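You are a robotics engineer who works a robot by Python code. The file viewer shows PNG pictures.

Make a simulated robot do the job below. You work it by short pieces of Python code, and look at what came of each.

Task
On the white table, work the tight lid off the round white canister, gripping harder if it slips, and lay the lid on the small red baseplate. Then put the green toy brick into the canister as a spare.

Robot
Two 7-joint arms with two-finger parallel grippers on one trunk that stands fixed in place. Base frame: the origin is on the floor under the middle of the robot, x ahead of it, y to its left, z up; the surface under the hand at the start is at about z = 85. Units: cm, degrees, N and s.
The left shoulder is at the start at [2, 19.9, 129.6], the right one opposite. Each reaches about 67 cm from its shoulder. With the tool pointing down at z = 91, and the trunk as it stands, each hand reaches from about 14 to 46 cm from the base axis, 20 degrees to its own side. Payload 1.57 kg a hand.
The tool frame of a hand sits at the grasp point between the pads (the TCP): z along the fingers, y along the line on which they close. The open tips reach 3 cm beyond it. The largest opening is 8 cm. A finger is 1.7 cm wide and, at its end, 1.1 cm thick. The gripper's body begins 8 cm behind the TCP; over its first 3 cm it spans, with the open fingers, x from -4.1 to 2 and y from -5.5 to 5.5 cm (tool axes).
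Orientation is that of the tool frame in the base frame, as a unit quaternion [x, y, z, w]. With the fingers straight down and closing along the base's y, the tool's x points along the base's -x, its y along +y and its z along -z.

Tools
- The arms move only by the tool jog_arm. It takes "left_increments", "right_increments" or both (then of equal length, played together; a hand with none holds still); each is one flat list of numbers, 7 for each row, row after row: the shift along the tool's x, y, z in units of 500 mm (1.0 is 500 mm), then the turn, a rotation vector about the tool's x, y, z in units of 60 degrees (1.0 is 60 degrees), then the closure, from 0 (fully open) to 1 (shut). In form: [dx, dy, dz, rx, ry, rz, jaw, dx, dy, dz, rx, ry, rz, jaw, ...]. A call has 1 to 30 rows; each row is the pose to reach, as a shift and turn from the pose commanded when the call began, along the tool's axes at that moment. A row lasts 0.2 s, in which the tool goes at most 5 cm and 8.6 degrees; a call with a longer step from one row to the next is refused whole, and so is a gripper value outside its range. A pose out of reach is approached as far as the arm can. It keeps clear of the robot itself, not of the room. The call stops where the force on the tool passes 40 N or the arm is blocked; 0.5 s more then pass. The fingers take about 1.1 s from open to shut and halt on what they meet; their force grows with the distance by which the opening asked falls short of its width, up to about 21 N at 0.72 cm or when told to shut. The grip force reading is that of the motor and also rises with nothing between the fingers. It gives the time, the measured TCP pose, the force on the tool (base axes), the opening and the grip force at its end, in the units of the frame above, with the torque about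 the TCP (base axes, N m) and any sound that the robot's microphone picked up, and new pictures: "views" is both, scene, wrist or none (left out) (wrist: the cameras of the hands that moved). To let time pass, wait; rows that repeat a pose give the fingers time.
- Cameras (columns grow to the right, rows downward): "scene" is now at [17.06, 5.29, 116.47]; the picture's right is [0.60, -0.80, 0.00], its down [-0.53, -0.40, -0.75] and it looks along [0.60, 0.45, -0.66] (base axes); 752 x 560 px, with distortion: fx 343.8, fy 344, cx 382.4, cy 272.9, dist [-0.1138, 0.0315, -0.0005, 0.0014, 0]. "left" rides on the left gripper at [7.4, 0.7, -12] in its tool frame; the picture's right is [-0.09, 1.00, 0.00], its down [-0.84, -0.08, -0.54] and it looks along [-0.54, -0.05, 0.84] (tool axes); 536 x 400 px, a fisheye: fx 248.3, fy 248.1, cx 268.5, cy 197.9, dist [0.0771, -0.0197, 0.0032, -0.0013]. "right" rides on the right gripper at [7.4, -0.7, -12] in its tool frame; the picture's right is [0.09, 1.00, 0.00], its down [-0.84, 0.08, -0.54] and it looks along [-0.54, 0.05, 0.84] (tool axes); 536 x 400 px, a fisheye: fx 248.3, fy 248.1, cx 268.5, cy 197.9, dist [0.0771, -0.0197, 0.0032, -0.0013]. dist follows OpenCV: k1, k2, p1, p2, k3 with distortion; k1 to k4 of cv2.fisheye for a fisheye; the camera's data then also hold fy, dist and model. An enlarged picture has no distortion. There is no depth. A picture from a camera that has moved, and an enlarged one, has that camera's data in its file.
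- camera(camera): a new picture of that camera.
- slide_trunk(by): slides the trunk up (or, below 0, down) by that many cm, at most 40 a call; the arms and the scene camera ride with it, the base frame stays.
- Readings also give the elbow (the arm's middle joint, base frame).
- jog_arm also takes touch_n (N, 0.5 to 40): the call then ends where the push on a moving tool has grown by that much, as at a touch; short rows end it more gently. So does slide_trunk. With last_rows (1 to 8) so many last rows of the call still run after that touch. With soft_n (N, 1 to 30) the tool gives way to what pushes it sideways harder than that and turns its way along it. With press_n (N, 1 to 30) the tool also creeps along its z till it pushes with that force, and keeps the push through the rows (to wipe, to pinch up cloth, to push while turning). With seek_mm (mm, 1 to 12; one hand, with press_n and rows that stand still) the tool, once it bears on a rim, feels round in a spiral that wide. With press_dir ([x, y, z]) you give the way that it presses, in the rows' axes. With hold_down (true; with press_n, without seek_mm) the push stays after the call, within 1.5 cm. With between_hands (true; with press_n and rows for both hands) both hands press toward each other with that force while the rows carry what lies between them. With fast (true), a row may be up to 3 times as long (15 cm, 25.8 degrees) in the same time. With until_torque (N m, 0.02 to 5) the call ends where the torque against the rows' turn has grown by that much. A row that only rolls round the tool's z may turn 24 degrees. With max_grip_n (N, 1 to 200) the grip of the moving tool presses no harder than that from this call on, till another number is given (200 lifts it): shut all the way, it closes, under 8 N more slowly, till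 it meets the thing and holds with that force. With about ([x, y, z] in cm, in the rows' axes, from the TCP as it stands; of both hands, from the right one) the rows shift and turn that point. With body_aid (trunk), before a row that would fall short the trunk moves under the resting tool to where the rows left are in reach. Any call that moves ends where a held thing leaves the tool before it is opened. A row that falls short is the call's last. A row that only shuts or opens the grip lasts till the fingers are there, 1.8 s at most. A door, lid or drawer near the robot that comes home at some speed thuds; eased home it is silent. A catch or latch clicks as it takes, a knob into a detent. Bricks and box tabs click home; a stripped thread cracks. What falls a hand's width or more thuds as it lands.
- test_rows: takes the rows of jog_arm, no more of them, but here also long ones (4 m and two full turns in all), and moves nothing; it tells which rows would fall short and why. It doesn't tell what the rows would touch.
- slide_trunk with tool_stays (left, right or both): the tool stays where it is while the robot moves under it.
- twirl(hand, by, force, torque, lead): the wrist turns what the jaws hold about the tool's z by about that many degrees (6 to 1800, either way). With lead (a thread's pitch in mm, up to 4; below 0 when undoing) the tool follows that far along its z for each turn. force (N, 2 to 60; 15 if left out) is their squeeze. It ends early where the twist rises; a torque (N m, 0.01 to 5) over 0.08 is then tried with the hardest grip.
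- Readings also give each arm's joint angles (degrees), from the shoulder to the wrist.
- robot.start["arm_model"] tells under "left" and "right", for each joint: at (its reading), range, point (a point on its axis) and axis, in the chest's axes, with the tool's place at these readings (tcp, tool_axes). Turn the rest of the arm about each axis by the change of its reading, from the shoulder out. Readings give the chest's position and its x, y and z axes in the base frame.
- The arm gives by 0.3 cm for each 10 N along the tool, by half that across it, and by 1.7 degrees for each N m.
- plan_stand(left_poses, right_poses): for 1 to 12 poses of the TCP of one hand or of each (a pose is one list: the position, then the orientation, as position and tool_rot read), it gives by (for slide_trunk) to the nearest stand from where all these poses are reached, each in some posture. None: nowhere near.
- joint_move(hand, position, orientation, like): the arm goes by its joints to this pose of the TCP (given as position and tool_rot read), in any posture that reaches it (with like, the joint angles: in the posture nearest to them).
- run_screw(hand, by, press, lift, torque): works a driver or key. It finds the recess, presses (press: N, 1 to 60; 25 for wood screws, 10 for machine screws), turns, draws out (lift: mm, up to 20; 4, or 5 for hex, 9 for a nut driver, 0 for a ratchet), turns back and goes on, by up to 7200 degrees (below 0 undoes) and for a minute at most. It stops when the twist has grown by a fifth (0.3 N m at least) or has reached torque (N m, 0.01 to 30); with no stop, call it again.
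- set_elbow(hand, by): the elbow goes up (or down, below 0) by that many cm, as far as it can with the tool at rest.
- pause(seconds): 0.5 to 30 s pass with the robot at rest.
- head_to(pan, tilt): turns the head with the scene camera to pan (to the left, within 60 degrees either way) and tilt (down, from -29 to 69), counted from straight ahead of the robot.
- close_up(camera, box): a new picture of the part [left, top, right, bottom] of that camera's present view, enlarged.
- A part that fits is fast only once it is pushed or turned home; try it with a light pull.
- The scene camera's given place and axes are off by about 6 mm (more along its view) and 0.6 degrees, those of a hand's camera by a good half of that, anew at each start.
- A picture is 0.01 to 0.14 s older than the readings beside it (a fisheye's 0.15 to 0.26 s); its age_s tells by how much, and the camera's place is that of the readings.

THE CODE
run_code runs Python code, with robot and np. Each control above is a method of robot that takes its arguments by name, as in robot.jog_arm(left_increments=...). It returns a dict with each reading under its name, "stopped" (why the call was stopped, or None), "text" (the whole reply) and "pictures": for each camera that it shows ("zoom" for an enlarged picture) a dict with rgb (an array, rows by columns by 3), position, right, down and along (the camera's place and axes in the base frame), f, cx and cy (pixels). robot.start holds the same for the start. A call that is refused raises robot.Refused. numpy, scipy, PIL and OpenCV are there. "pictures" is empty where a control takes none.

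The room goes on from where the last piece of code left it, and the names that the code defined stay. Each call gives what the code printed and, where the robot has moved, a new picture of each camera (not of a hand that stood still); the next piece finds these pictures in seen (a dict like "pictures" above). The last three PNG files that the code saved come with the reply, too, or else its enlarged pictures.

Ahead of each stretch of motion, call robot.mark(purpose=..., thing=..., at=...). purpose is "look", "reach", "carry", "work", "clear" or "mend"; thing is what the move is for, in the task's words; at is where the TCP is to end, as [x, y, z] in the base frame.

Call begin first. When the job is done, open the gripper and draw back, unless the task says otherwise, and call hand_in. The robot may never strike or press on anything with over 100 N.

Request:
begin()

```text
The code runs in /workdir/runs/start0.
t: 0.0
left_position: [29.51, 37.63, 113.17]
left_tool_rot: [0.0, 1.0, 0.001, 0.0]
left_force: [0.2, 0.7, 0.3]
left_ft_torque: [0.0, -0.01, -0.02]
left_grip_width: 7.99
left_finger_force: 0.0
left_joint angles: [47.1, 73.2, -27.0, 101.9, 82.6, -113.0, 20.7]
left_elbow: [10.03, 42.3, 125.96]
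right_position: [29.03, 4.84, 116.31]
right_tool_rot: [0.0, 1.0, 0.0, 0.0]
right_force: [-0.2, -0.4, -0.7]
right_ft_torque: [0.01, -0.05, 0.01]
right_grip_width: 7.97
right_finger_force: 0.1
right_joint angles: [93.5, -2.1, -75.4, 85.1, -87.6, 104.7, -92.1]
right_elbow: [25.75, -16.68, 131.63]
trunk travel left (down, up): [-67.1, 56.9]
chest position: [-0.01, 0.05, 129.46]
chest axes: [[1.0, 0.0, 0.0], [0.0, 1.0, 0.0], [0.0, 0.0, 1.0]]
head pan, tilt: [36.8, 41.4]
at 0 s; pictures: scene, right, left
```

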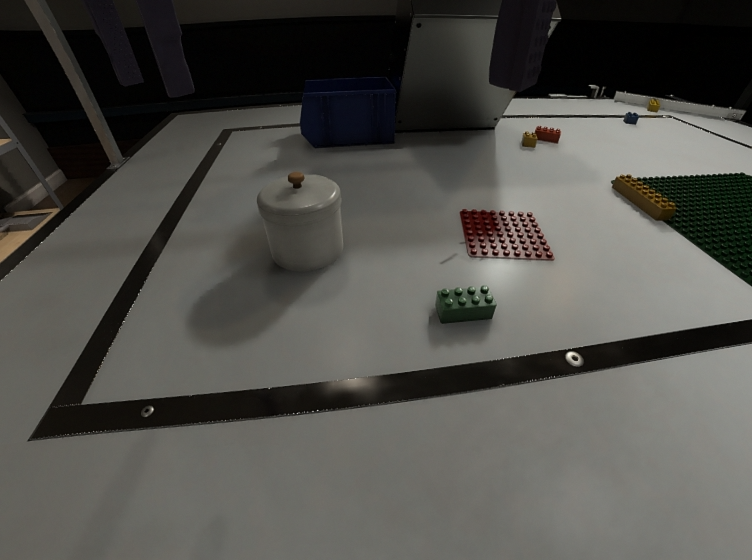

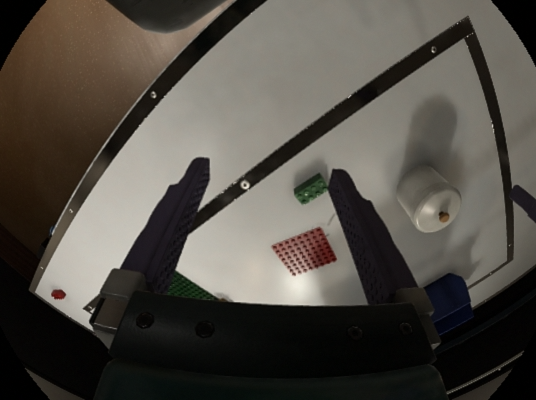

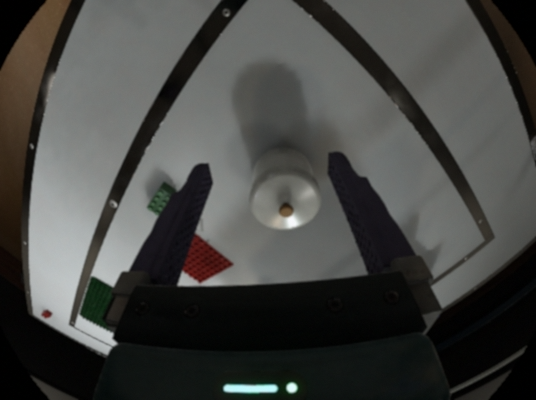

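```python
import pprint
s=robot.start
print(s.keys())
for k,v in s['pictures'].items():
    print(k,{a:b for a,b in v.items() if a!='rgb'})
pprint.pprint(s['arm_model'])
z1=robot.close_up(camera='scene',box=[230,150,380,290])
z2=robot.close_up(camera='scene',box=[410,190,570,340])
z3=robot.close_up(camera='left',box=[230,135,340,245])
for z in (z1,z2,z3):
    print({a:(b if a!='rgb' else b.shape) for a,b in z['pictures']['zoom'].items()})
```

```text
dict_keys(['stopped', 'text', 't', 'left_position', 'left_tool_rot', 'left_force', 'left_ft_torque', 'left_grip_width', 'left_finger_force', 'left_joint angles', 'left_elbow', 'right_position', 'right_tool_rot', 'right_force', 'right_ft_torque', 'right_grip_width', 'right_finger_force', 'right_joint angles', 'right_elbow', 'trunk travel left (down, up)', 'chest position', 'chest axes', 'head pan, tilt', 'pictures', 'arm_model'])
scene {'position': array([ 17.06,   5.29, 116.47]), 'right': array([ 0.5989, -0.8008,  0.    ]), 'down': array([-0.5298, -0.3962, -0.7499]), 'along': array([ 0.6005,  0.4491, -0.6616]), 'f': 343.8, 'cx': 382.4, 'cy': 272.9, 'fy': 344.0, 'dist': array([-0.1138,  0.0315, -0.0005,  0.0014,  0.    ]), 'model': 'radial', 'age_s': 0.025}
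right {'position': array([ 21.86,   4.  , 128.47]), 'right': array([-9.320e-02,  9.957e-01,  3.000e-04]), 'down': array([0.8368, 0.0781, 0.5419]), 'along': array([ 0.5395,  0.0508, -0.8405]), 'f': 248.3, 'cx': 268.5, 'cy': 197.9, 'fy': 248.1, 'dist': array([ 0.0771, -0.0197,  0.0032, -0.0013]), 'model': 'fisheye', 'age_s': 0.169}
left {'position': array([ 22.17,  38.26, 125.16]), 'right': array([9.280e-02, 9.957e-01, 3.000e-04]), 'down': array([ 0.8372, -0.0781,  0.5414]), 'along': array([ 0.5391, -0.05  , -0.8407]), 'f': 248.3, 'cx': 268.5, 'cy': 197.9, 'fy': 248.1, 'dist': array([ 0.0771, -0.0197,  0.0032, -0.0013]), 'model': 'fisheye', 'age_s': 0.209}
{'left': {'at': [47.11, 73.19, -26.96, 101.85, 82.56, -112.98, 20.67],
          'axis': [[0.0, -1.0, 0.0],
                   [0.6806, 0.0, 0.7326],
                   [-0.2119, -0.9573, 0.1968],
                   [0.3165, -0.2578, -0.9129],
                   [-0.8614, 0.3249, -0.3904],
                   [-0.3529, -0.9356, 0.0],
                   [-0.0001, 0.0, 1.0]],
          'point': [[2.0, 13.78, 0.0],
                    [2.0, 19.89, 0.0],
                    [3.52, 26.76, -1.41],
                    [9.49, 42.45, -3.77],
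                    [16.62, 42.54, -1.33],
                    [29.55, 37.66, 4.54],
                    [29.55, 37.66, -0.96]],
          'range': [[-66.0, 170.0],
                    [-23.0, 147.0],
                    [-147.0, 147.0],
                    [2.0, 144.0],
                    [-164.0, 164.0],
                    [-115.0, 115.0],
                    [-172.0, 172.0]],
          'slides': [False, False, False, False, False, False, False],
          'tcp': [29.55, 37.66, -16.46],
          'tool_axes': [[-1.0, 0.0, -0.0001],
                        [0.0, 1.0, 0.0],
                        [0.0001, 0.0, -1.0]]},
 'right': {'at': [93.52, -2.06, -75.43, 85.06, -87.65, 104.68, -92.1],
           'axis': [[0.0, -1.0, 0.0],
                    [0.0613, 0.0, -0.9981],
                    [0.9975, 0.0359, 0.0613],
                    [-0.0503, -0.2513, 0.9666],
                    [0.036, 0.9667, 0.2533],
                    [-0.9993, 0.0371, 0.0001],
                    [-0.0001, -0.0001, -1.0]],
           'point': [[2.0, -13.78, 0.0],
                     [2.0, -19.89, 0.0],
                     [9.16, -19.64, 0.44],
                     [25.73, -16.5, 2.12],
                     [28.6, -9.79, 4.01],
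                     [29.14, 4.72, 7.81],
                     [29.14, 4.72, 2.31]],
           'range': [[-66.0, 170.0],
                     [-23.0, 147.0],
                     [-147.0, 147.0],
                     [2.0, 144.0],
                     [-164.0, 164.0],
                     [-115.0, 115.0],
                     [-172.0, 172.0]],
           'slides': [False, False, False, False, False, False, False],
           'tcp': [29.13, 4.72, -13.19],
           'tool_axes': [[-1.0, 0.0005, 0.0001],
                         [0.0005, 1.0, -0.0001],
                         [-0.0001, -0.0001, -1.0]]}}
{'position': array([ 17.06,   5.29, 116.47]), 'right': array([ 0.5989, -0.8008,  0.    ]), 'down': array([-0.5298, -0.3962, -0.7499]), 'along': array([ 0.6005,  0.4491, -0.6616]), 'f': 1329.9, 'cx': 686.8, 'cy': 493.0, 'age_s': 0.025, 'rgb': (561, 752, 3)}
{'position': array([ 17.06,   5.29, 116.47]), 'right': array([ 0.5989, -0.8008,  0.    ]), 'down': array([-0.5298, -0.3962, -0.7499]), 'along': array([ 0.6005,  0.4491, -0.6616]), 'f': 1239.0, 'cx': -24.6, 'cy': 309.9, 'age_s': 0.025, 'rgb': (561, 752, 3)}
{'position': array([ 22.17,  38.26, 125.16]), 'right': array([9.280e-02, 9.957e-01, 3.000e-04]), 'down': array([ 0.8372, -0.0781,  0.5414]), 'along': array([ 0.5391, -0.05  , -0.8407]), 'f': 1166.7, 'cx': 185.7, 'cy': 307.4, 'age_s': 0.209, 'rgb': (536, 536, 3)}
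at 0 s; pictures: 002_zoom.png, 003_zoom.png, 004_zoom.png
```

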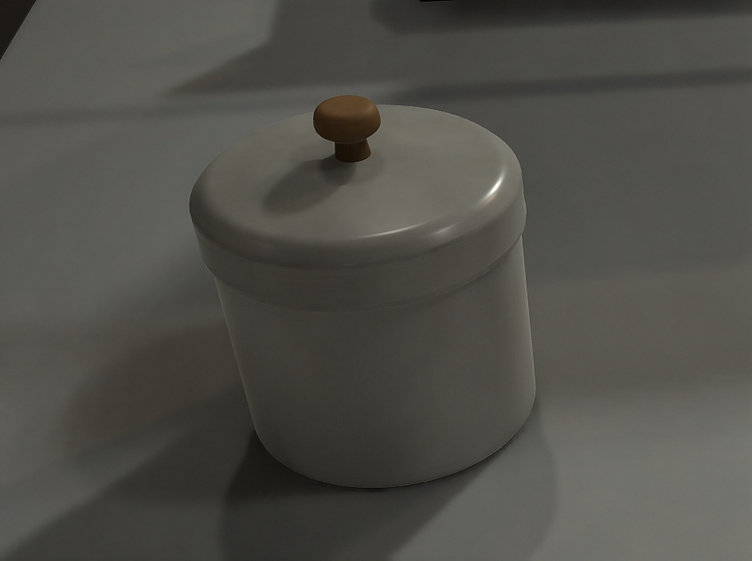

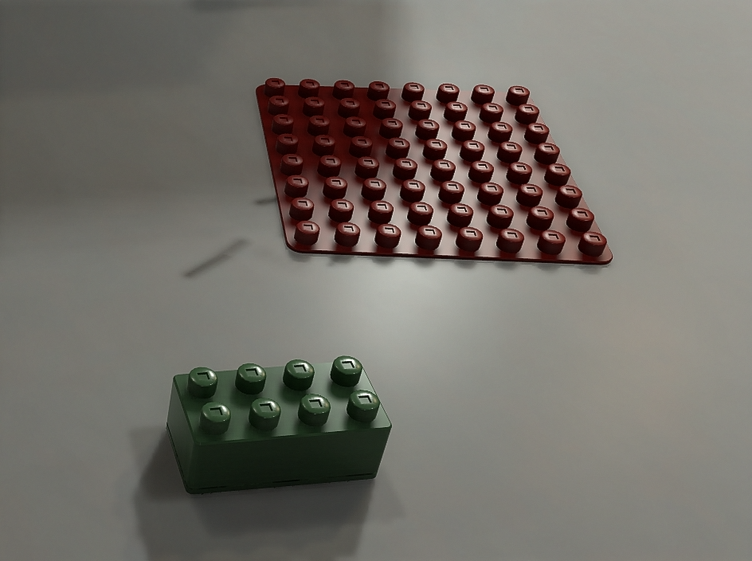

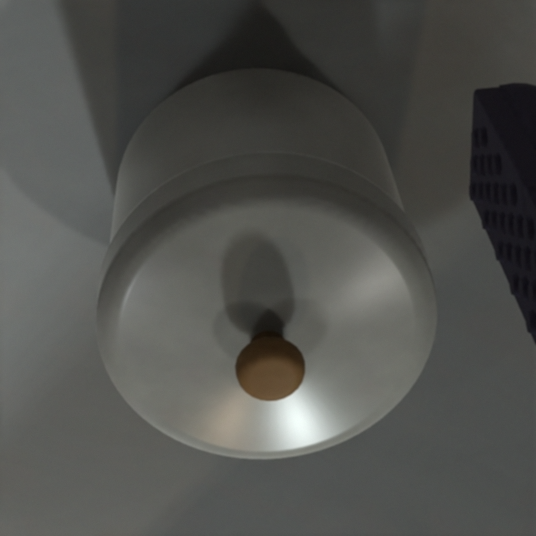

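```python
z4=robot.close_up(camera='right',box=[380,150,480,250])
z5=robot.close_up(camera='right',box=[250,160,370,285])
z6=robot.close_up(camera='scene',box=[265,160,335,215])
Z1,Z2,Z3,Z4,Z5,Z6=[z['pictures']['zoom'] for z in (z1,z2,z3,z4,z5,z6)]
for z in (Z4,Z5,Z6):
    print({a:(b if a!='rgb' else b.shape) for a,b in z.items()})
```

```text
{'position': array([ 21.86,   4.  , 128.47]), 'right': array([-9.320e-02,  9.957e-01,  3.000e-04]), 'down': array([0.8368, 0.0781, 0.5419]), 'along': array([ 0.5395,  0.0508, -0.8405]), 'f': 882.4, 'cx': -418.6, 'cy': 258.0, 'age_s': 0.169, 'rgb': (536, 536, 3)}
{'position': array([ 21.86,   4.  , 128.47]), 'right': array([-9.320e-02,  9.957e-01,  3.000e-04]), 'down': array([0.8368, 0.0781, 0.5419]), 'along': array([ 0.5395,  0.0508, -0.8405]), 'f': 990.7, 'cx': 86.8, 'cy': 159.1, 'age_s': 0.169, 'rgb': (536, 536, 3)}
{'position': array([ 17.06,   5.29, 116.47]), 'right': array([ 0.5989, -0.8008,  0.    ]), 'down': array([-0.5298, -0.3962, -0.7499]), 'along': array([ 0.6005,  0.4491, -0.6616]), 'f': 3342.7, 'cx': 1193.9, 'cy': 1126.0, 'age_s': 0.025, 'rgb': (561, 752, 3)}
at 0 s; pictures: 005_zoom.png, 006_zoom.png, 007_zoom.png
```

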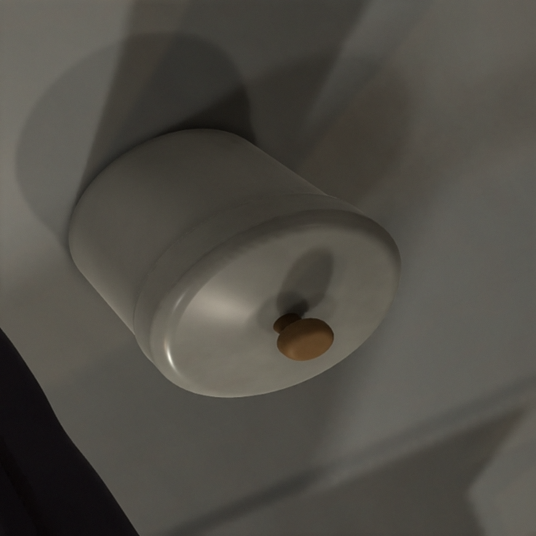

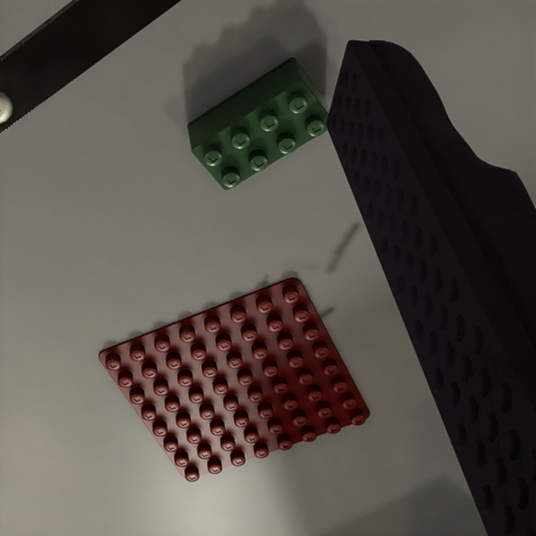

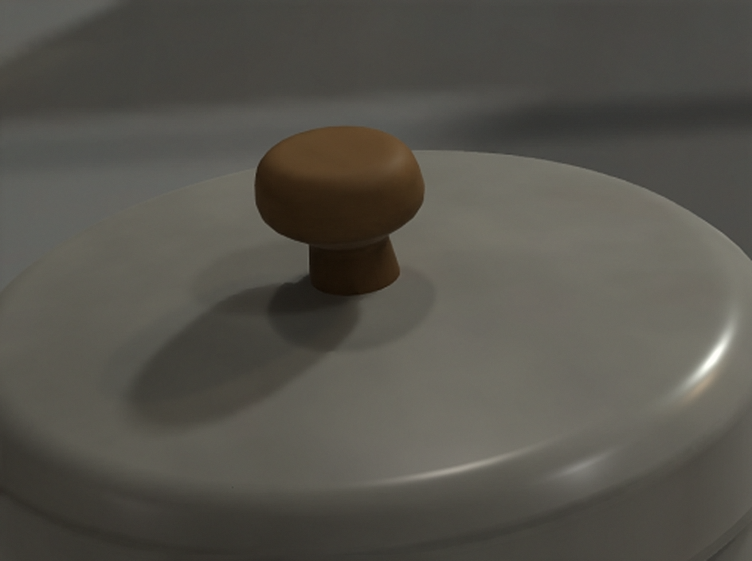

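```python
from scipy.spatial.transform import Rotation as Rot
from scipy.optimize import least_squares
import cv2
from PIL import Image, ImageDraw
def ray(c,u,v):
    if c.get('model')=='fisheye':
        K=np.array([[c['f'],0,c['cx']],[0,c['fy'],c['cy']],[0,0,1]])
        x,y=cv2.fisheye.undistortPoints(np.array([[[u,v]]],float),K,np.array(c['dist'],float))[0,0]
    elif c.get('model')=='radial':
        K=np.array([[c['f'],0,c['cx']],[0,c['fy'],c['cy']],[0,0,1]])
        x,y=cv2.undistortPoints(np.array([[[u,v]]],float),K,np.array(c['dist'],float))[0,0]
    else:
        x=(u-c['cx'])/c['f'];y=(v-c['cy'])/c['f']
    d=c['right']*x+c['down']*y+c['along']
    return np.array(c['position']),d/np.linalg.norm(d)
def proj(c,P):
    P=np.atleast_2d(P)-c['position']
    q=np.stack([P@c['right'],P@c['down'],P@c['along']],1)
    if c.get('model')=='fisheye':
        K=np.array([[c['f'],0,c['cx']],[0,c['fy'],c['cy']],[0,0,1]])
        return cv2.fisheye.projectPoints(q[None],np.zeros(3),np.zeros(3),K,np.array(c['dist'],float))[0][0]
    if c.get('model')=='radial':
        K=np.array([[c['f'],0,c['cx']],[0,c['fy'],c['cy']],[0,0,1]])
        return cv2.projectPoints(q,np.zeros(3),np.zeros(3),K,np.array(c['dist'],float))[0][:,0]
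    return np.stack([c['cx']+c['f']*q[:,0]/q[:,2],c['cy']+c['f']*q[:,1]/q[:,2]],1)
def tri(*obs):
    A=np.zeros((3,3));b=np.zeros(3);rs=[]
    for c,u,v in obs:
        o,d=ray(c,u,v);M=np.eye(3)-np.outer(d,d);A+=M;b+=M@o;rs.append((o,M))
    p=np.linalg.solve(A,b)
    return p.round(2),[round(float(np.linalg.norm(M@(p-o))),2) for o,M in rs]
def onz(c,u,v,z):
    o,d=ray(c,u,v);return o+d*(z-o[2])/d[2]
print('knob',tri((Z1,347,118),(Z3,270,368),(Z4,305,339)))
print('knob',tri((Z3,270,368),(Z4,305,339)))
print('knob',tri((Z1,347,118),(Z3,270,368)))
# plate studs
for a,b in [((307,229),(292,293)),((593,238),(112,362)),((518,91),(191,476)),((275,82),(358,420))]:
    print('plate',tri((Z2,*a),(Z5,*b)),onz(Z2,*a,85.5).round(2),onz(Z5,*b,85.5).round(2))
for a,b in [((216,411),(298,105)),((365,400),(212,158)),((347,365),(231,180)),((203,377),(316,129))]:
    print('brick',tri((Z2,*a),(Z5,*b)),onz(Z2,*a,87.3).round(2),onz(Z5,*b,87.3).round(2))
```

```text
knob (array([43.2 , 38.89, 96.72]), [0.05, 0.33, 0.29])
knob (array([43.16, 38.9 , 96.73]), [0.31, 0.31])
knob (array([43.04, 38.84, 96.67]), [0.18, 0.18])
plate (array([57.38, 18.75, 85.44]), [0.25, 0.25]) [57.27 18.47 85.5 ] [57.33 18.99 85.5 ]
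plate (array([63.29,  9.15, 85.77]), [0.24, 0.24]) [63.65  8.94 85.5 ] [63.59  9.43 85.5 ]
plate (array([73.37, 15.43, 85.34]), [0.23, 0.23]) [73.04 15.15 85.5 ] [73.22 15.63 85.5 ]
plate (array([67.38, 25.1 , 85.22]), [0.2, 0.2]) [66.9  24.71 85.5 ] [67.09 25.18 85.5 ]
brick (array([44.36, 16.08, 87.18]), [0.2, 0.2]) [44.24 15.83 87.3 ] [44.29 16.25 87.3 ]
brick (array([47.61, 12.39, 87.33]), [0.24, 0.24]) [47.62 12.15 87.3 ] [47.65 12.64 87.3 ]
brick (array([48.86, 13.56, 87.29]), [0.23, 0.23]) [48.82 13.32 87.3 ] [48.85 13.8  87.3 ]
brick (array([45.75, 17.31, 86.93]), [0.2, 0.2]) [45.38 16.94 87.3 ] [45.52 17.39 87.3 ]
at 0 s; pictures: none, as the robot has not moved
```

```python
def axis_dist(c,u,v,cen):
    o,d=ray(c,u,v)
    n=np.array([-d[1],d[0]]);n/=np.linalg.norm(n)
    s=(cen-o[:2])@d[:2]/(d[:2]@d[:2])
    return round(float((o[:2]-cen)@n),2), round(float(o[2]+s*d[2]),2)
cen=np.array([43.18,38.89])
print('scene body',[axis_dist(Z1,*p,cen) for p in [(216,280),(252,425),(523,240),(535,395)]])
print('scene lid',[axis_dist(Z1,*p,cen) for p in [(190,210),(203,260),(521,170),(526,212)]])
print('knob',[axis_dist(Z6,*p,cen) for p in [(255,192),(425,187),(310,275),(400,270),(309,248),(390,238)]])
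print('left body',[axis_dist(Z3,*p,cen) for p in [(117,185),(111,235),(388,165),(402,205),(97,315),(437,315),(236,368),(305,368)]])
print('right body',[axis_dist(Z4,*p,cen) for p in [(75,262),(132,331),(250,142),(320,190)]])
def circ(cen,r,z):
    t=np.linspace(0,2*np.pi,120);return np.stack([cen[0]+r*np.cos(t),cen[1]+r*np.sin(t),0*t+z],1)
def overlay(c,curves,name,gain=1.8):
    im=Image.fromarray(np.clip(c['rgb']*gain,0,255).astype(np.uint8));d=ImageDraw.Draw(im)
    for cv,col in curves:
        for p in proj(c,cv): d.point(tuple(p),fill=col)
    im.save(name)
cur=[(circ(cen,5.2,85.2),'red'),(circ(cen,5.4,92.3),'lime'),(circ(cen,5.4,93.8),'cyan'),(circ(cen,1.05,96.7),'blue')]
overlay(Z1,cur,'a.png');overlay(Z3,cur,'b.png');overlay(Z4,cur,'c.png')
```

```text
scene body [(5.28, 91.78), (5.41, 85.49), (-5.44, 91.7), (-5.34, 84.74)]
scene lid [(5.49, 94.53), (5.51, 92.64), (-5.59, 94.46), (-5.63, 92.83)]
knob [(1.02, 96.76), (-1.14, 96.56), (0.53, 95.51), (-0.64, 95.42), (0.48, 95.89), (-0.58, 95.9)]
left body [(-5.23, 85.18), (-5.25, 89.09), (5.28, 86.07), (5.3, 89.25), (-5.42, 94.36), (5.25, 96.18), (-1.03, 96.08), (1.06, 96.44)]
right body [(-5.34, 85.02), (-5.43, 91.58), (5.08, 86.07), (5.06, 91.34)]
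at 0 s; pictures: a.png, b.png, c.png
```

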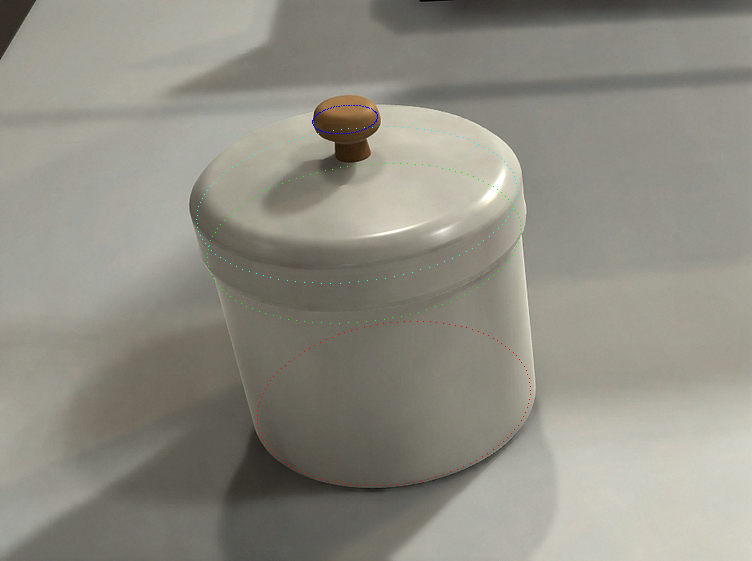

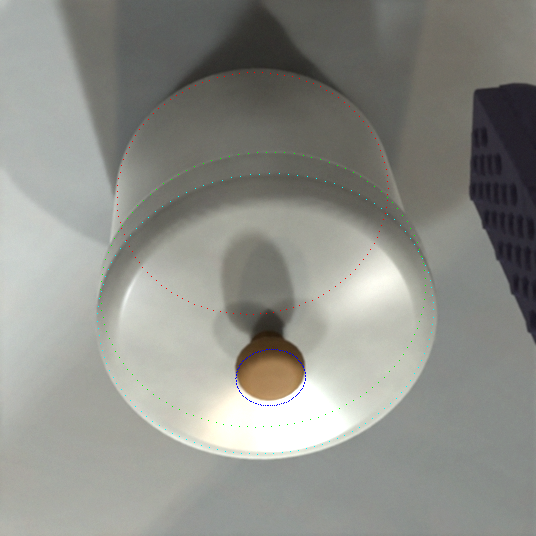

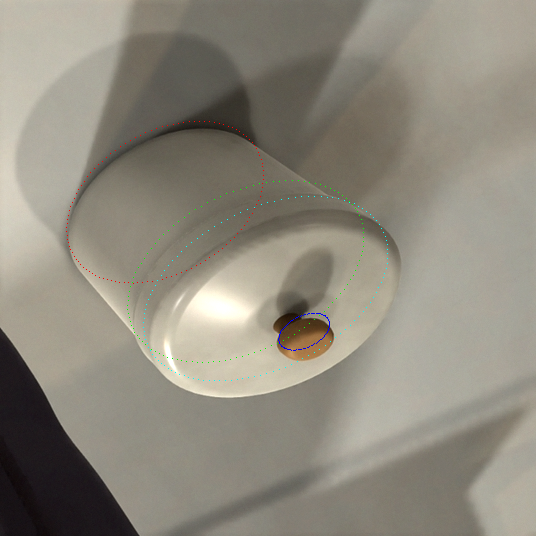

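```python
def tool_R(tilt,az,flip=True):
    t=np.radians(tilt);a=np.radians(az)
    z=np.array([np.sin(t)*np.cos(a),np.sin(t)*np.sin(a),-np.cos(t)])
    y=np.array([-np.sin(a),np.cos(a),0.])
    if flip:y=-y
    return np.stack([np.cross(y,z),y,z],1)
def pose(p,R): return [float(x) for x in p]+[float(x) for x in Rot.from_matrix(R).as_quat()]
knob=np.array([43.18,38.89,96.7]);plate=np.array([65.3,17.1,89.3])
for flip in (True,False):
  for tilt in (45,50,55,60,65,70):
    R1=tool_R(tilt,25,flip);R2=tool_R(tilt,-2.5,flip)
    r=robot.plan_stand(left_poses=[pose(knob-2*R1[:,2],R1),pose(plate-2*R2[:,2],R2)])
    print(flip,tilt,r['text'][:200])
P=robot.start['pictures']
print('table edge',[onz(P['right'],*p,85).round(1) for p in [(30,290),(80,175),(150,82),(235,0)]])
print('table edge',[onz(P['left'],*p,85).round(1) for p in [(28,315),(25,150),(55,10),(500,10),(530,130)]])
print('blue bin',[onz(P['scene'],*p,85).round(1) for p in [(312,146),(394,143),(397,130),(495,128)]])
print('yellow',[onz(P['scene'],*p,85).round(1) for p in [(612,188),(662,221)]])
z7=robot.close_up(camera='scene',box=[70,0,220,110])
z8=robot.close_up(camera='scene',box=[250,185,310,235])
z9=robot.close_up(camera='scene',box=[305,175,365,225])
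```

```text
True 45 by: None
True 50 by: None
True 55 by: None
True 60 by: None
True 65 by: -20.0
True 70 by: -20.0
False 45 by: None
False 50 by: None
False 55 by: None
False 60 by: None
False 65 by: -20.0
False 70 by: -20.0
table edge [array([109.2, -96.2,  85. ]), array([ 47.5, -37.3,  85. ]), array([ 27.5, -16.4,  85. ]), array([13.7, -2. , 85. ])]
table edge [array([109.4, -97.4,  85. ]), array([ 29.8, -18.2,  85. ]), array([ 5.8,  2.5, 85. ]), array([11.5, 81.3, 85. ]), array([35. , 97.5, 85. ])]
blue bin [array([73. , 68.8, 85. ]), array([86.4, 53.6, 85. ]), array([94.8, 58.6, 85. ]), array([113.8,  38.2,  85. ])]
yellow [array([95.3,  4.5, 85. ]), array([87.3, -5.4, 85. ])]
at 0 s; pictures: scene, 020_zoom.png, 021_zoom.png, 022_zoom.png
```

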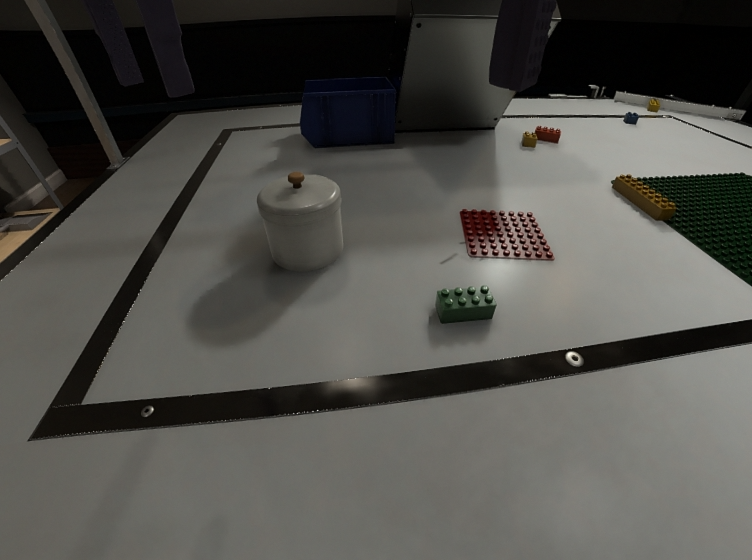

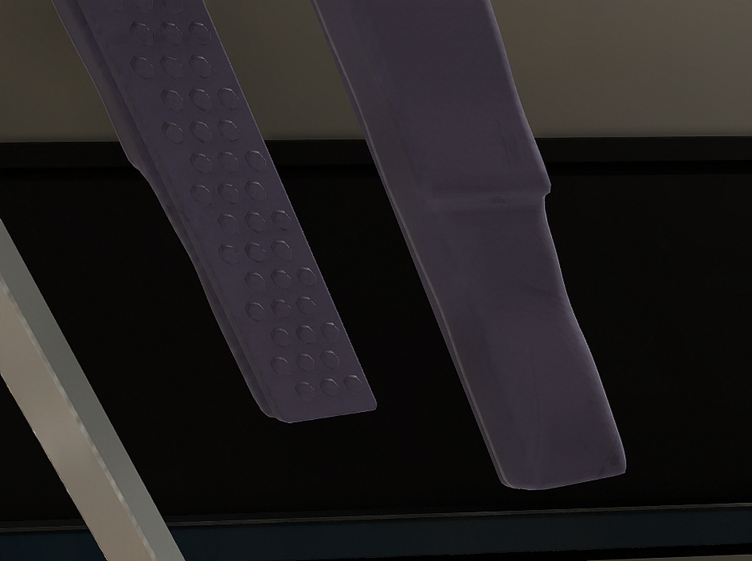

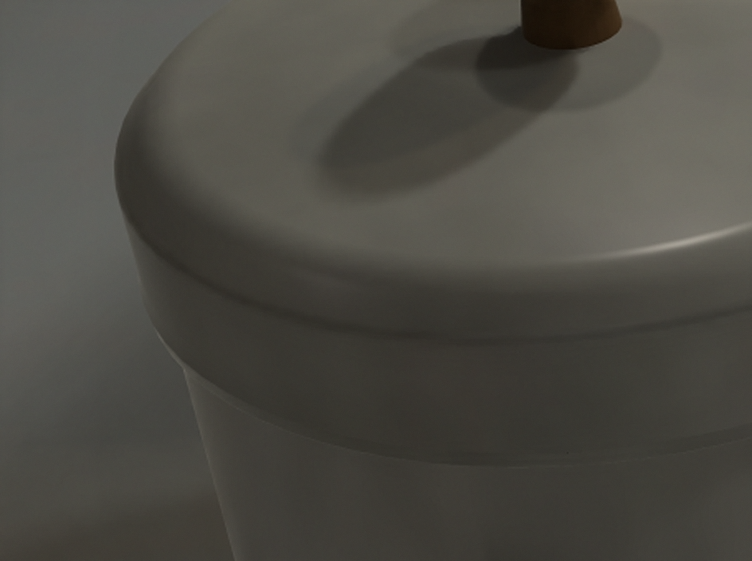

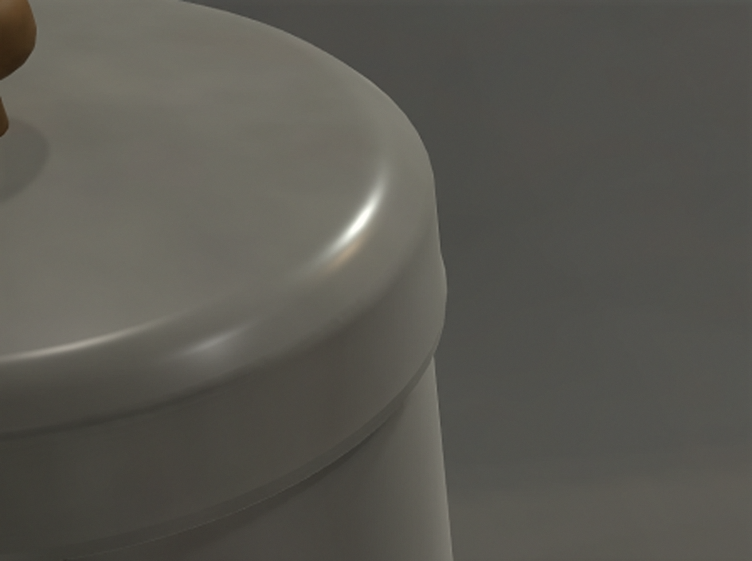

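```python
AM=robot.start['arm_model']
def fk(q,hand='left',chest=(0,0,129.6)):
    m=AM[hand];R=np.eye(3);t=np.zeros(3);pts=[]
    for i in range(7):
        a=np.array(m['axis'][i]);a/=np.linalg.norm(a);p=np.array(m['point'][i])
        pts.append(R@p+t+chest)
        Ri=Rot.from_rotvec(a*np.radians(q[i]-m['at'][i])).as_matrix()
        t=t+R@(p-Ri@p);R=R@Ri
    return R@np.array(m['tcp'])+t+chest,R@np.array(m['tool_axes']).T,np.array(pts)
def st(r,h='left'):
    return np.array(r[h+'_position'],float),Rot.from_quat(r[h+'_tool_rot']).as_matrix()
def rows_from(p0,R0,poses):
    out=[]
    for p,R,j in poses:
        out+=list(R0.T@(np.array(p)-p0)/50)+list(np.degrees(Rot.from_matrix(R0.T@R).as_rotvec())/60)+[j]
    return [float(x) for x in out]
p0,R0=st(robot.start)
for flip in (False,True):
  for dz in (12,14,16,18):
    for tilt in (58,62,66):
        R2=tool_R(tilt,-2.5,flip)
        r=robot.test_rows(left_increments=rows_from(p0,R0,[(plate+[0,0,dz]-2*R2[:,2],R2,0)]))
        print(flip,dz,tilt,r['text'][:330].replace('\n',' | '))
za=robot.close_up(camera='right',box=[90,0,290,100])
```

```text
False 12 58 left hand would fall short: row 1 (row 1: the arm is stretched; short by 0.6 cm and 1.0 degrees; the last pose is in reach with the trunk moved by -5.0 cm; with body_aid the robot looks for a place from which the rows are in reach)
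False 12 62 left hand would fall short: row 1 (row 1: the arm is stretched; short by 0.5 cm and 1.0 degrees; the last pose is in reach with the trunk moved by -5.0 cm; with body_aid the robot looks for a place from which the rows are in reach)
False 12 66 every row is in reach
False 14 58 every row is in reach
False 14 62 every row is in reach
False 14 66 every row is in reach
False 16 58 every row is in reach
False 16 62 every row is in reach
False 16 66 every row is in reach
False 18 58 every row is in reach
False 18 62 every row is in reach
False 18 66 every row is in reach
True 12 58 left hand would fall short: row 1 (row 1: joint 7 at its end (1 is at the shoulder); short by 0.5 cm and 2.0 degrees; the last pose is in reach with the trunk moved by -5.0 cm; with body_aid the robot looks for a place from which the rows are in reach)
True 12 62 every row is in reach
True 12 66 every row is in reach
True 14 58 every row is in reach
True 14 62 every row is in reach
True 14 66 every row is in reach
True 16 58 every row is in reach
True 16 62 every row is in reach
True 16 66 every row is in reach
True 18 58 every row is in reach
True 18 62 every row is in reach
True 18 66 every row is in reach
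at 0 s; pictures: scene, 048_zoom.png
```

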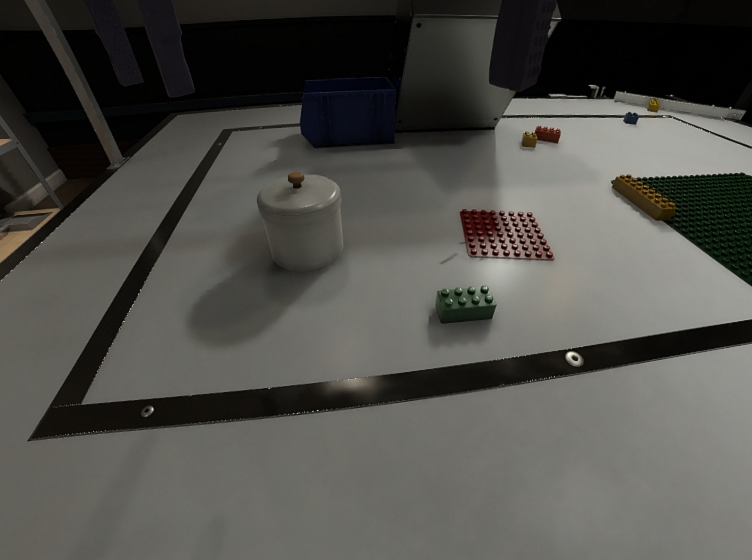

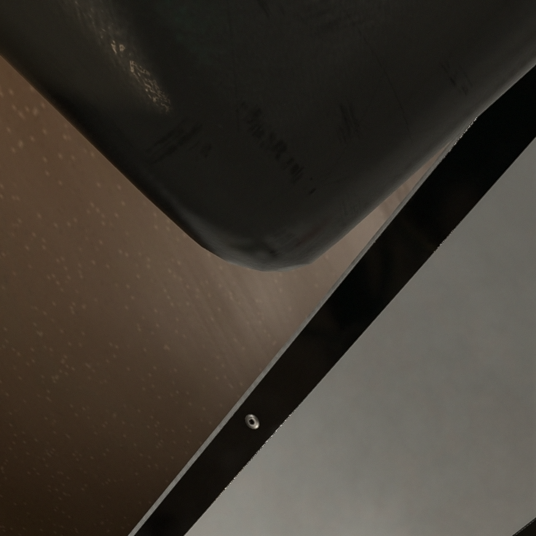

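```python
for z in (110,105,100,95,90,85,80):
    Rr=tool_R(-60,45,False)   # fingers point back and down toward the column
    u=np.array([np.cos(np.radians(45)),np.sin(np.radians(45)),0])
    ps=[(u*d+[0,0,z],Rr,0) for d in (26,22,20,18,16,14,12,10,8,6,4)]
    r=robot.test_rows(left_increments=rows_from(p0,R0,ps))
    print(z,r['text'][:330].replace('\n',' | '))
zb=robot.close_up(camera='left',box=[0,0,160,160])
Za=za['pictures']['zoom'];Zb=zb['pictures']['zoom']
print([onz(Za,*p,85).round(1) for p in [(135,533),(300,333),(476,120)]])
```

```text
110 left hand would fall short: row 9, 10, 11 (row 9: the arm would meet the robot's body; short by 1.6 cm and 0.0 degrees; the last pose is in reach with the trunk moved by 10.0 cm; with body_aid the robot looks for a place from which the rows are in reach)
105 left hand would fall short: row 11 (row 11: the arm would meet the robot's body; short by 2.3 cm and 0.0 degrees; the last pose is in reach with the trunk moved by 5.0 cm; with body_aid the robot looks for a place from which the rows are in reach)
100 every row is in reach
95 every row is in reach
90 every row is in reach
85 every row is in reach
80 left hand would fall short: row 1, 2, 3 (row 1: the arm is stretched; short by 5.0 cm and 9.0 degrees; another posture of the arm reaches the last pose; with body_aid the robot looks for a place from which the rows are in reach)
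[array([ 41.3, -29.5,  85. ]), array([ 22.9, -10.9,  85. ]), array([ 9.9,  2.1, 85. ])]
at 0 s; pictures: scene, 057_zoom.png
```

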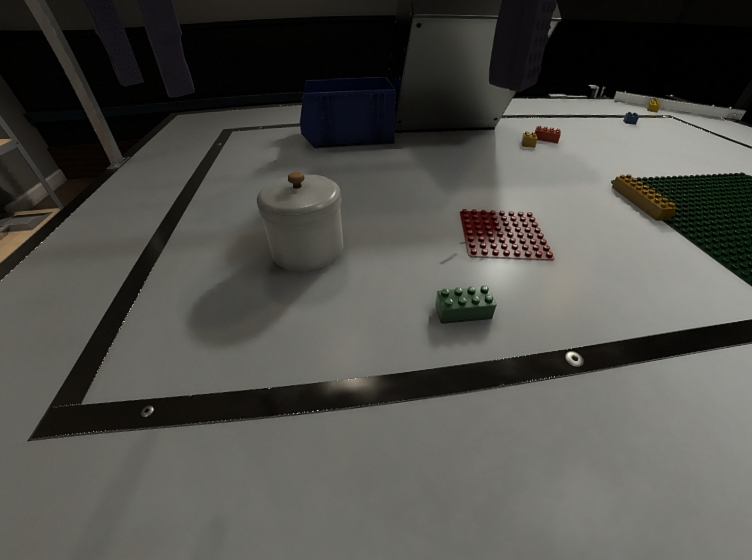

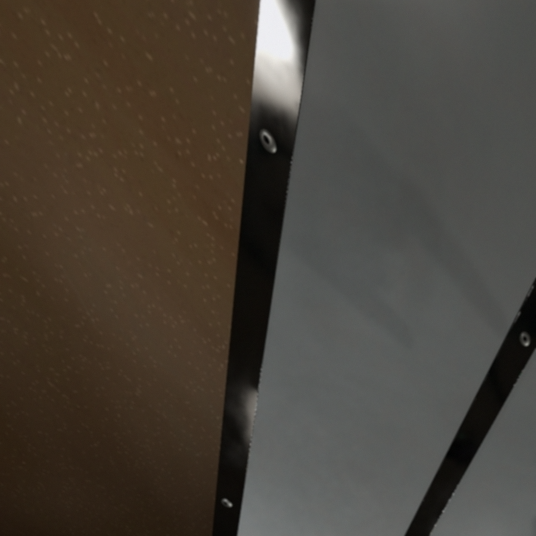

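```python
Rr=tool_R(-75,60,False)
for z in (101,104):
    ps=[(np.array([x,y,z]),Rr,0) for x,y in [(14,20),(16,8),(14,0),(10,0),(10,6),(5,6),(3,12),(0,14)]]
    r=robot.test_rows(left_increments=rows_from(p0,R0,ps));print(z,r['text'][:250])
print(r.keys())
from scipy.spatial.transform import Slerp
for dz in (16,17,18):
  for tilt in (53,55,57):
    R1=tool_R(tilt,5,False);R2=tool_R(tilt,-2.5,False);up=np.array([0,0,dz])
    ps=[(knob+up-7*R1[:,2],R1,.4),(knob+up-2.15*R1[:,2],R1,.4),(knob+up+[0,0,5]-2.15*R1[:,2],R1,1),(plate+up+[0,0,5]-2.15*R2[:,2],R2,1),(plate+up-2.15*R2[:,2],R2,1),(plate+up+[0.5,0,-1]-2.15*R2[:,2],R2,1)]
    r=robot.test_rows(left_increments=rows_from(p0,R0,ps));print(dz,tilt,r['text'][:150])
```

```text
101 every row is in reach
104 every row is in reach
dict_keys(['stopped', 'text', 'every row is in reach', 'pictures'])
16 53 left hand would fall short: row 1, 6 (row 1: the arm would meet the robot's body; short by 5.5 cm and 32.0 degrees; the last pose is in reach with the
16 55 left hand would fall short: row 1 (row 1: the arm would meet the robot's body; short by 5.4 cm and 34.0 degrees; the last pose is in reach with the tr
16 57 every row is in reach
17 53 left hand would fall short: row 1, 6 (row 1: the arm would meet the robot's body; short by 6.5 cm and 36.0 degrees; the last pose is in reach with the
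17 55 left hand would fall short: row 1 (row 1: the arm would meet the robot's body; short by 6.4 cm and 39.0 degrees; another posture of the arm reaches th
17 57 left hand would fall short: row 1 (row 1: the arm would meet the robot's body; short by 6.3 cm and 40.0 degrees; another posture of the arm reaches th
18 53 left hand would fall short: row 1 (row 1: the arm would meet the robot's body; short by 7.1 cm and 38.0 degrees; another posture of the arm reaches th
18 55 left hand would fall short: row 1, 2, 3, 4 (row 1: the arm would meet the robot's body; short by 7.1 cm and 41.0 degrees; another posture of the arm r
18 57 left hand would fall short: row 1, 2, 3, 4 (row 1: the arm would meet the robot's body; short by 7.0 cm and 43.0 degrees; another posture of the arm r
at 0 s; pictures: scene
```

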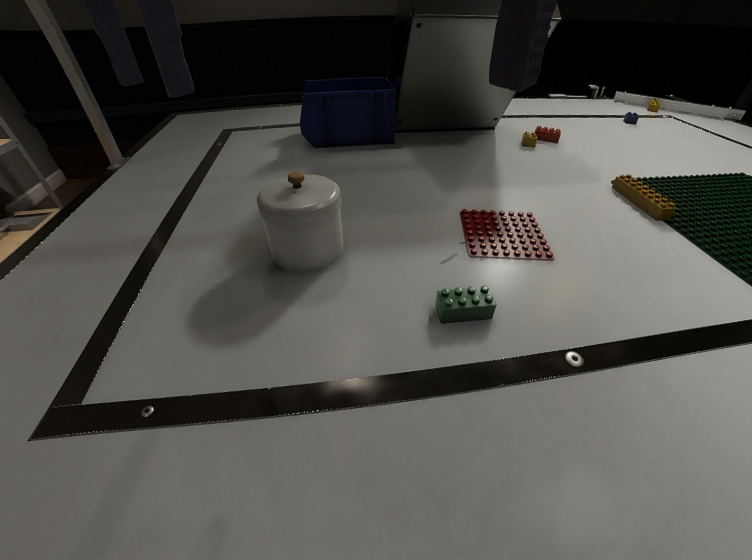

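```python
def seg(pa,Ra,ja,pb,Rb,jb,n,ease=True,bump=None):
    out=[];rv=Rot.from_matrix(Ra.T@Rb).as_rotvec()
    for i in range(1,n+1):
        s=i/n
        if ease: s=0.5*s+0.5*(3*s*s-2*s**3)
        p=pa+(pb-pa)*s
        if bump is not None:p=p+np.array(bump)*4*s*(1-s)
        out.append((p,Ra@Rot.from_rotvec(rv*s).as_matrix(),ja+(jb-ja)*s))
    return out
up=np.array([0,0,16.])
for az in (5,15,25):
  for back,hi in ((7,0),(4.5,1.5),(3.5,2.5)):
    R1=tool_R(57,az,False);R2=tool_R(57,-2.5,False)
    pre=knob+up-back*R1[:,2]+[0,0,hi]
    ps=seg(p0,R0,0,pre,R1,.45,11)+[(knob+up-2.15*R1[:,2],R1,.45),(knob+up+[0,0,5]-2.15*R1[:,2],R1,1),(plate+up+[0,0,5]-2.15*R2[:,2],R2,1),(plate+up-2.15*R2[:,2],R2,1),(plate+up+[0.5,0,-1]-2.15*R2[:,2],R2,1)]
    r=robot.test_rows(left_increments=rows_from(p0,R0,ps));print(az,back,hi,r['text'][:150])
```

```text
5 7 0 every row is in reach
5 4.5 1.5 every row is in reach
5 3.5 2.5 every row is in reach
15 7 0 left hand would fall short: row 4, 5, 6, 7, 8, 9, 10, 11 (row 4: the arm would meet the robot's body; short by 0.6 cm and 4.0 degrees; another posture
15 4.5 1.5 left hand would fall short: row 5, 6, 7, 8, 9, 10, 11 (row 5: the arm would meet the robot's body; short by 1.0 cm and 6.0 degrees; another posture of
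15 3.5 2.5 left hand would fall short: row 5, 6, 7, 8, 9, 10, 11 (row 5: the arm would meet the robot's body; short by 1.0 cm and 5.0 degrees; another posture of
25 7 0 left hand would fall short: row 4, 5, 6, 7, 8, 9, 10, 11, 12, 13, 14 (row 4: the arm would meet the robot's body; short by 0.9 cm and 6.0 degrees; ano
25 4.5 1.5 left hand would fall short: row 4, 5, 6, 7, 8, 9, 10, 11 (row 4: the arm would meet the robot's body; short by 0.5 cm and 3.0 degrees; another posture
25 3.5 2.5 left hand would fall short: row 4, 5, 6, 7, 8, 9, 10, 11 (row 4: the arm would meet the robot's body; short by 0.5 cm and 2.0 degrees; another posture
at 0 s; pictures: scene
```

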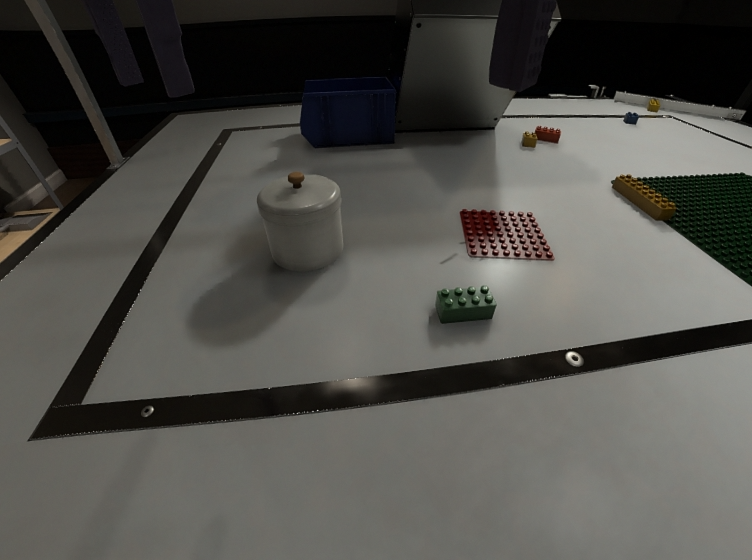

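```python
R1=tool_R(57,0,False);R2=tool_R(57,-2.5,False)
pre=knob-4.5*R1[:,2]+[0,0,1.5]
ps=seg(p0,R0,0,pre+up,R1,.45,11)
rows=rows_from(p0,R0,ps)
t=robot.test_rows(left_increments=rows)['text'];print(t)
if t.startswith('every'):
    robot.mark(purpose='reach',thing='lid of the white canister',at=[float(x) for x in pre])
    r=robot.jog_arm(left_increments=rows);print(r['text'])
```

```text
every row is in reach
t: 3.0
left_position: [39.49, 38.99, 116.42]
left_tool_rot: [0.0, 0.879, 0.001, 0.477]
left_force: [0.3, -0.1, 0.6]
left_ft_torque: [0.02, 0.0, 0.0]
left_grip_width: 4.31
left_finger_force: 0.0
left_joint angles: [39.1, 104.2, -51.5, 120.2, 52.3, -25.0, 49.7]
left_elbow: [0.85, 43.63, 133.64]
right_position: [29.04, 4.84, 116.31]
right_tool_rot: [0.0, 1.0, 0.0, 0.0]
right_force: [-0.2, 0.0, 0.0]
right_ft_torque: [-0.02, -0.04, -0.01]
right_grip_width: 7.97
right_finger_force: 0.0
right_joint angles: [93.5, -2.1, -75.4, 85.0, -87.6, 104.7, -92.1]
right_elbow: [25.75, -16.68, 131.63]
left joints allow a turn about the tool's z of: [20.0, -130.0]
trunk travel left (down, up): [-67.1, 56.9]
chest position: [-0.01, 0.05, 129.45]
chest axes: [[1.0, 0.0, 0.0], [0.0, 1.0, 0.0], [0.0, 0.0, 1.0]]
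head pan, tilt: [36.8, 41.4]
at 3 s; pictures: scene, left
```

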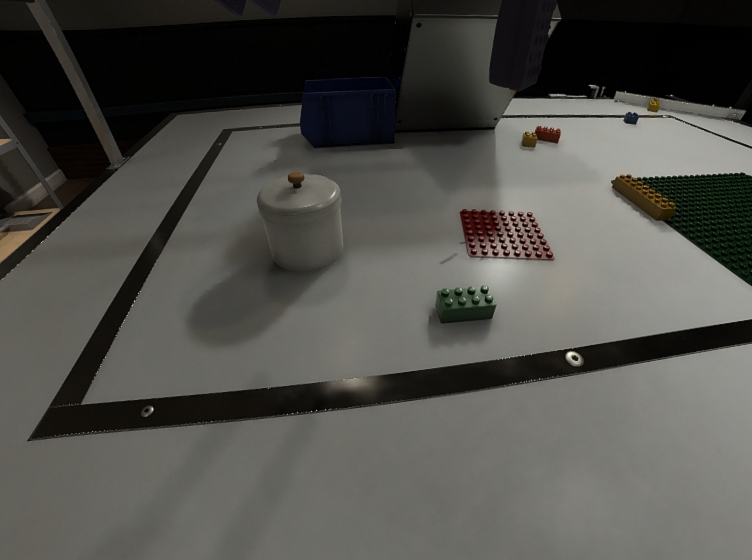

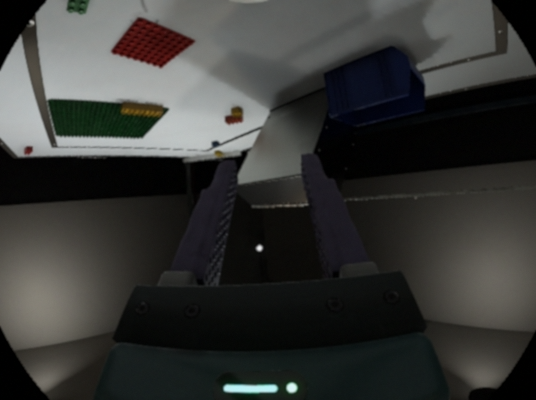

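```python
L1=seen['left']
zc=robot.close_up(camera='left',box=[100,0,210,80]);Zc=zc['pictures']['zoom']
robot.mark(purpose='reach',thing='lid of the white canister',at=[float(x) for x in pre])
r=robot.slide_trunk(by=-16);print(r['text'])
robot.mark(purpose='look',thing='lid of the white canister',at=[float(x) for x in pre])
r=robot.head_to(pan=36.8,tilt=18);print(r['text'])
zs=robot.close_up(camera='scene',box=[200,110,360,290]);Zs=zs['pictures']['zoom']
zl=robot.close_up(camera='left',box=[205,90,335,200]);Zl=zl['pictures']['zoom']
print(Zs['position'],Zl['position'],proj(Zs,knob),proj(Zl,knob))
```

```text
t: 5.6
left_position: [39.43, 38.96, 100.59]
left_tool_rot: [0.001, 0.878, 0.001, 0.478]
left_force: [-0.1, -0.2, -0.3]
left_ft_torque: [0.02, 0.0, 0.01]
left_grip_width: 4.31
left_finger_force: 0.1
left_joint angles: [40.4, 103.9, -52.4, 120.2, 52.5, -25.5, 49.2]
left_elbow: [1.04, 43.57, 117.51]
right_position: [29.1, 4.71, 100.38]
right_tool_rot: [0.0, 1.0, 0.0, 0.0]
right_force: [0.1, -0.2, -0.6]
right_ft_torque: [0.01, 0.02, -0.01]
right_grip_width: 7.97
right_finger_force: 0.1
right_joint angles: [93.6, -2.1, -75.5, 85.0, -87.6, 104.6, -92.2]
right_elbow: [25.67, -16.72, 115.56]
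trunk travel left (down, up): [-51.1, 72.9]
chest position: [0.02, -0.13, 113.63]
chest axes: [[1.0, 0.0, 0.0], [0.0, 1.0, 0.0], [0.0, 0.0, 1.0]]
head pan, tilt: [36.8, 41.4]
t: 6.9
left_position: [39.44, 38.96, 100.55]
left_tool_rot: [0.0, 0.878, 0.001, 0.478]
left_force: [0.0, 0.6, 0.1]
left_ft_torque: [0.0, -0.02, -0.01]
left_grip_width: 4.31
left_finger_force: 0.0
left_joint angles: [40.4, 103.8, -52.4, 120.2, 52.5, -25.5, 49.2]
left_elbow: [0.85, 43.78, 117.31]
right_position: [29.1, 4.7, 100.39]
right_tool_rot: [0.0, 1.0, 0.0, 0.0]
right_force: [0.3, -0.5, 0.1]
right_ft_torque: [0.01, 0.02, 0.01]
right_grip_width: 7.97
right_finger_force: 0.1
right_joint angles: [93.6, -2.1, -75.5, 85.0, -87.6, 104.6, -92.2]
right_elbow: [25.67, -16.72, 115.56]
trunk travel left (down, up): [-51.1, 72.9]
chest position: [0.02, -0.13, 113.62]
chest axes: [[1.0, 0.0, 0.0], [0.0, 1.0, 0.0], [0.0, 0.0, 1.0]]
head pan, tilt: [36.8, 18.1]
[ 17.9    5.92 104.37] [ 25.31  39.58 100.87] [[411.6159327  380.14145468]] [[255.20745543 267.37727606]]
at 7 s; pictures: scene, right, left, 084_zoom.png, 087_zoom.png, 088_zoom.png
```

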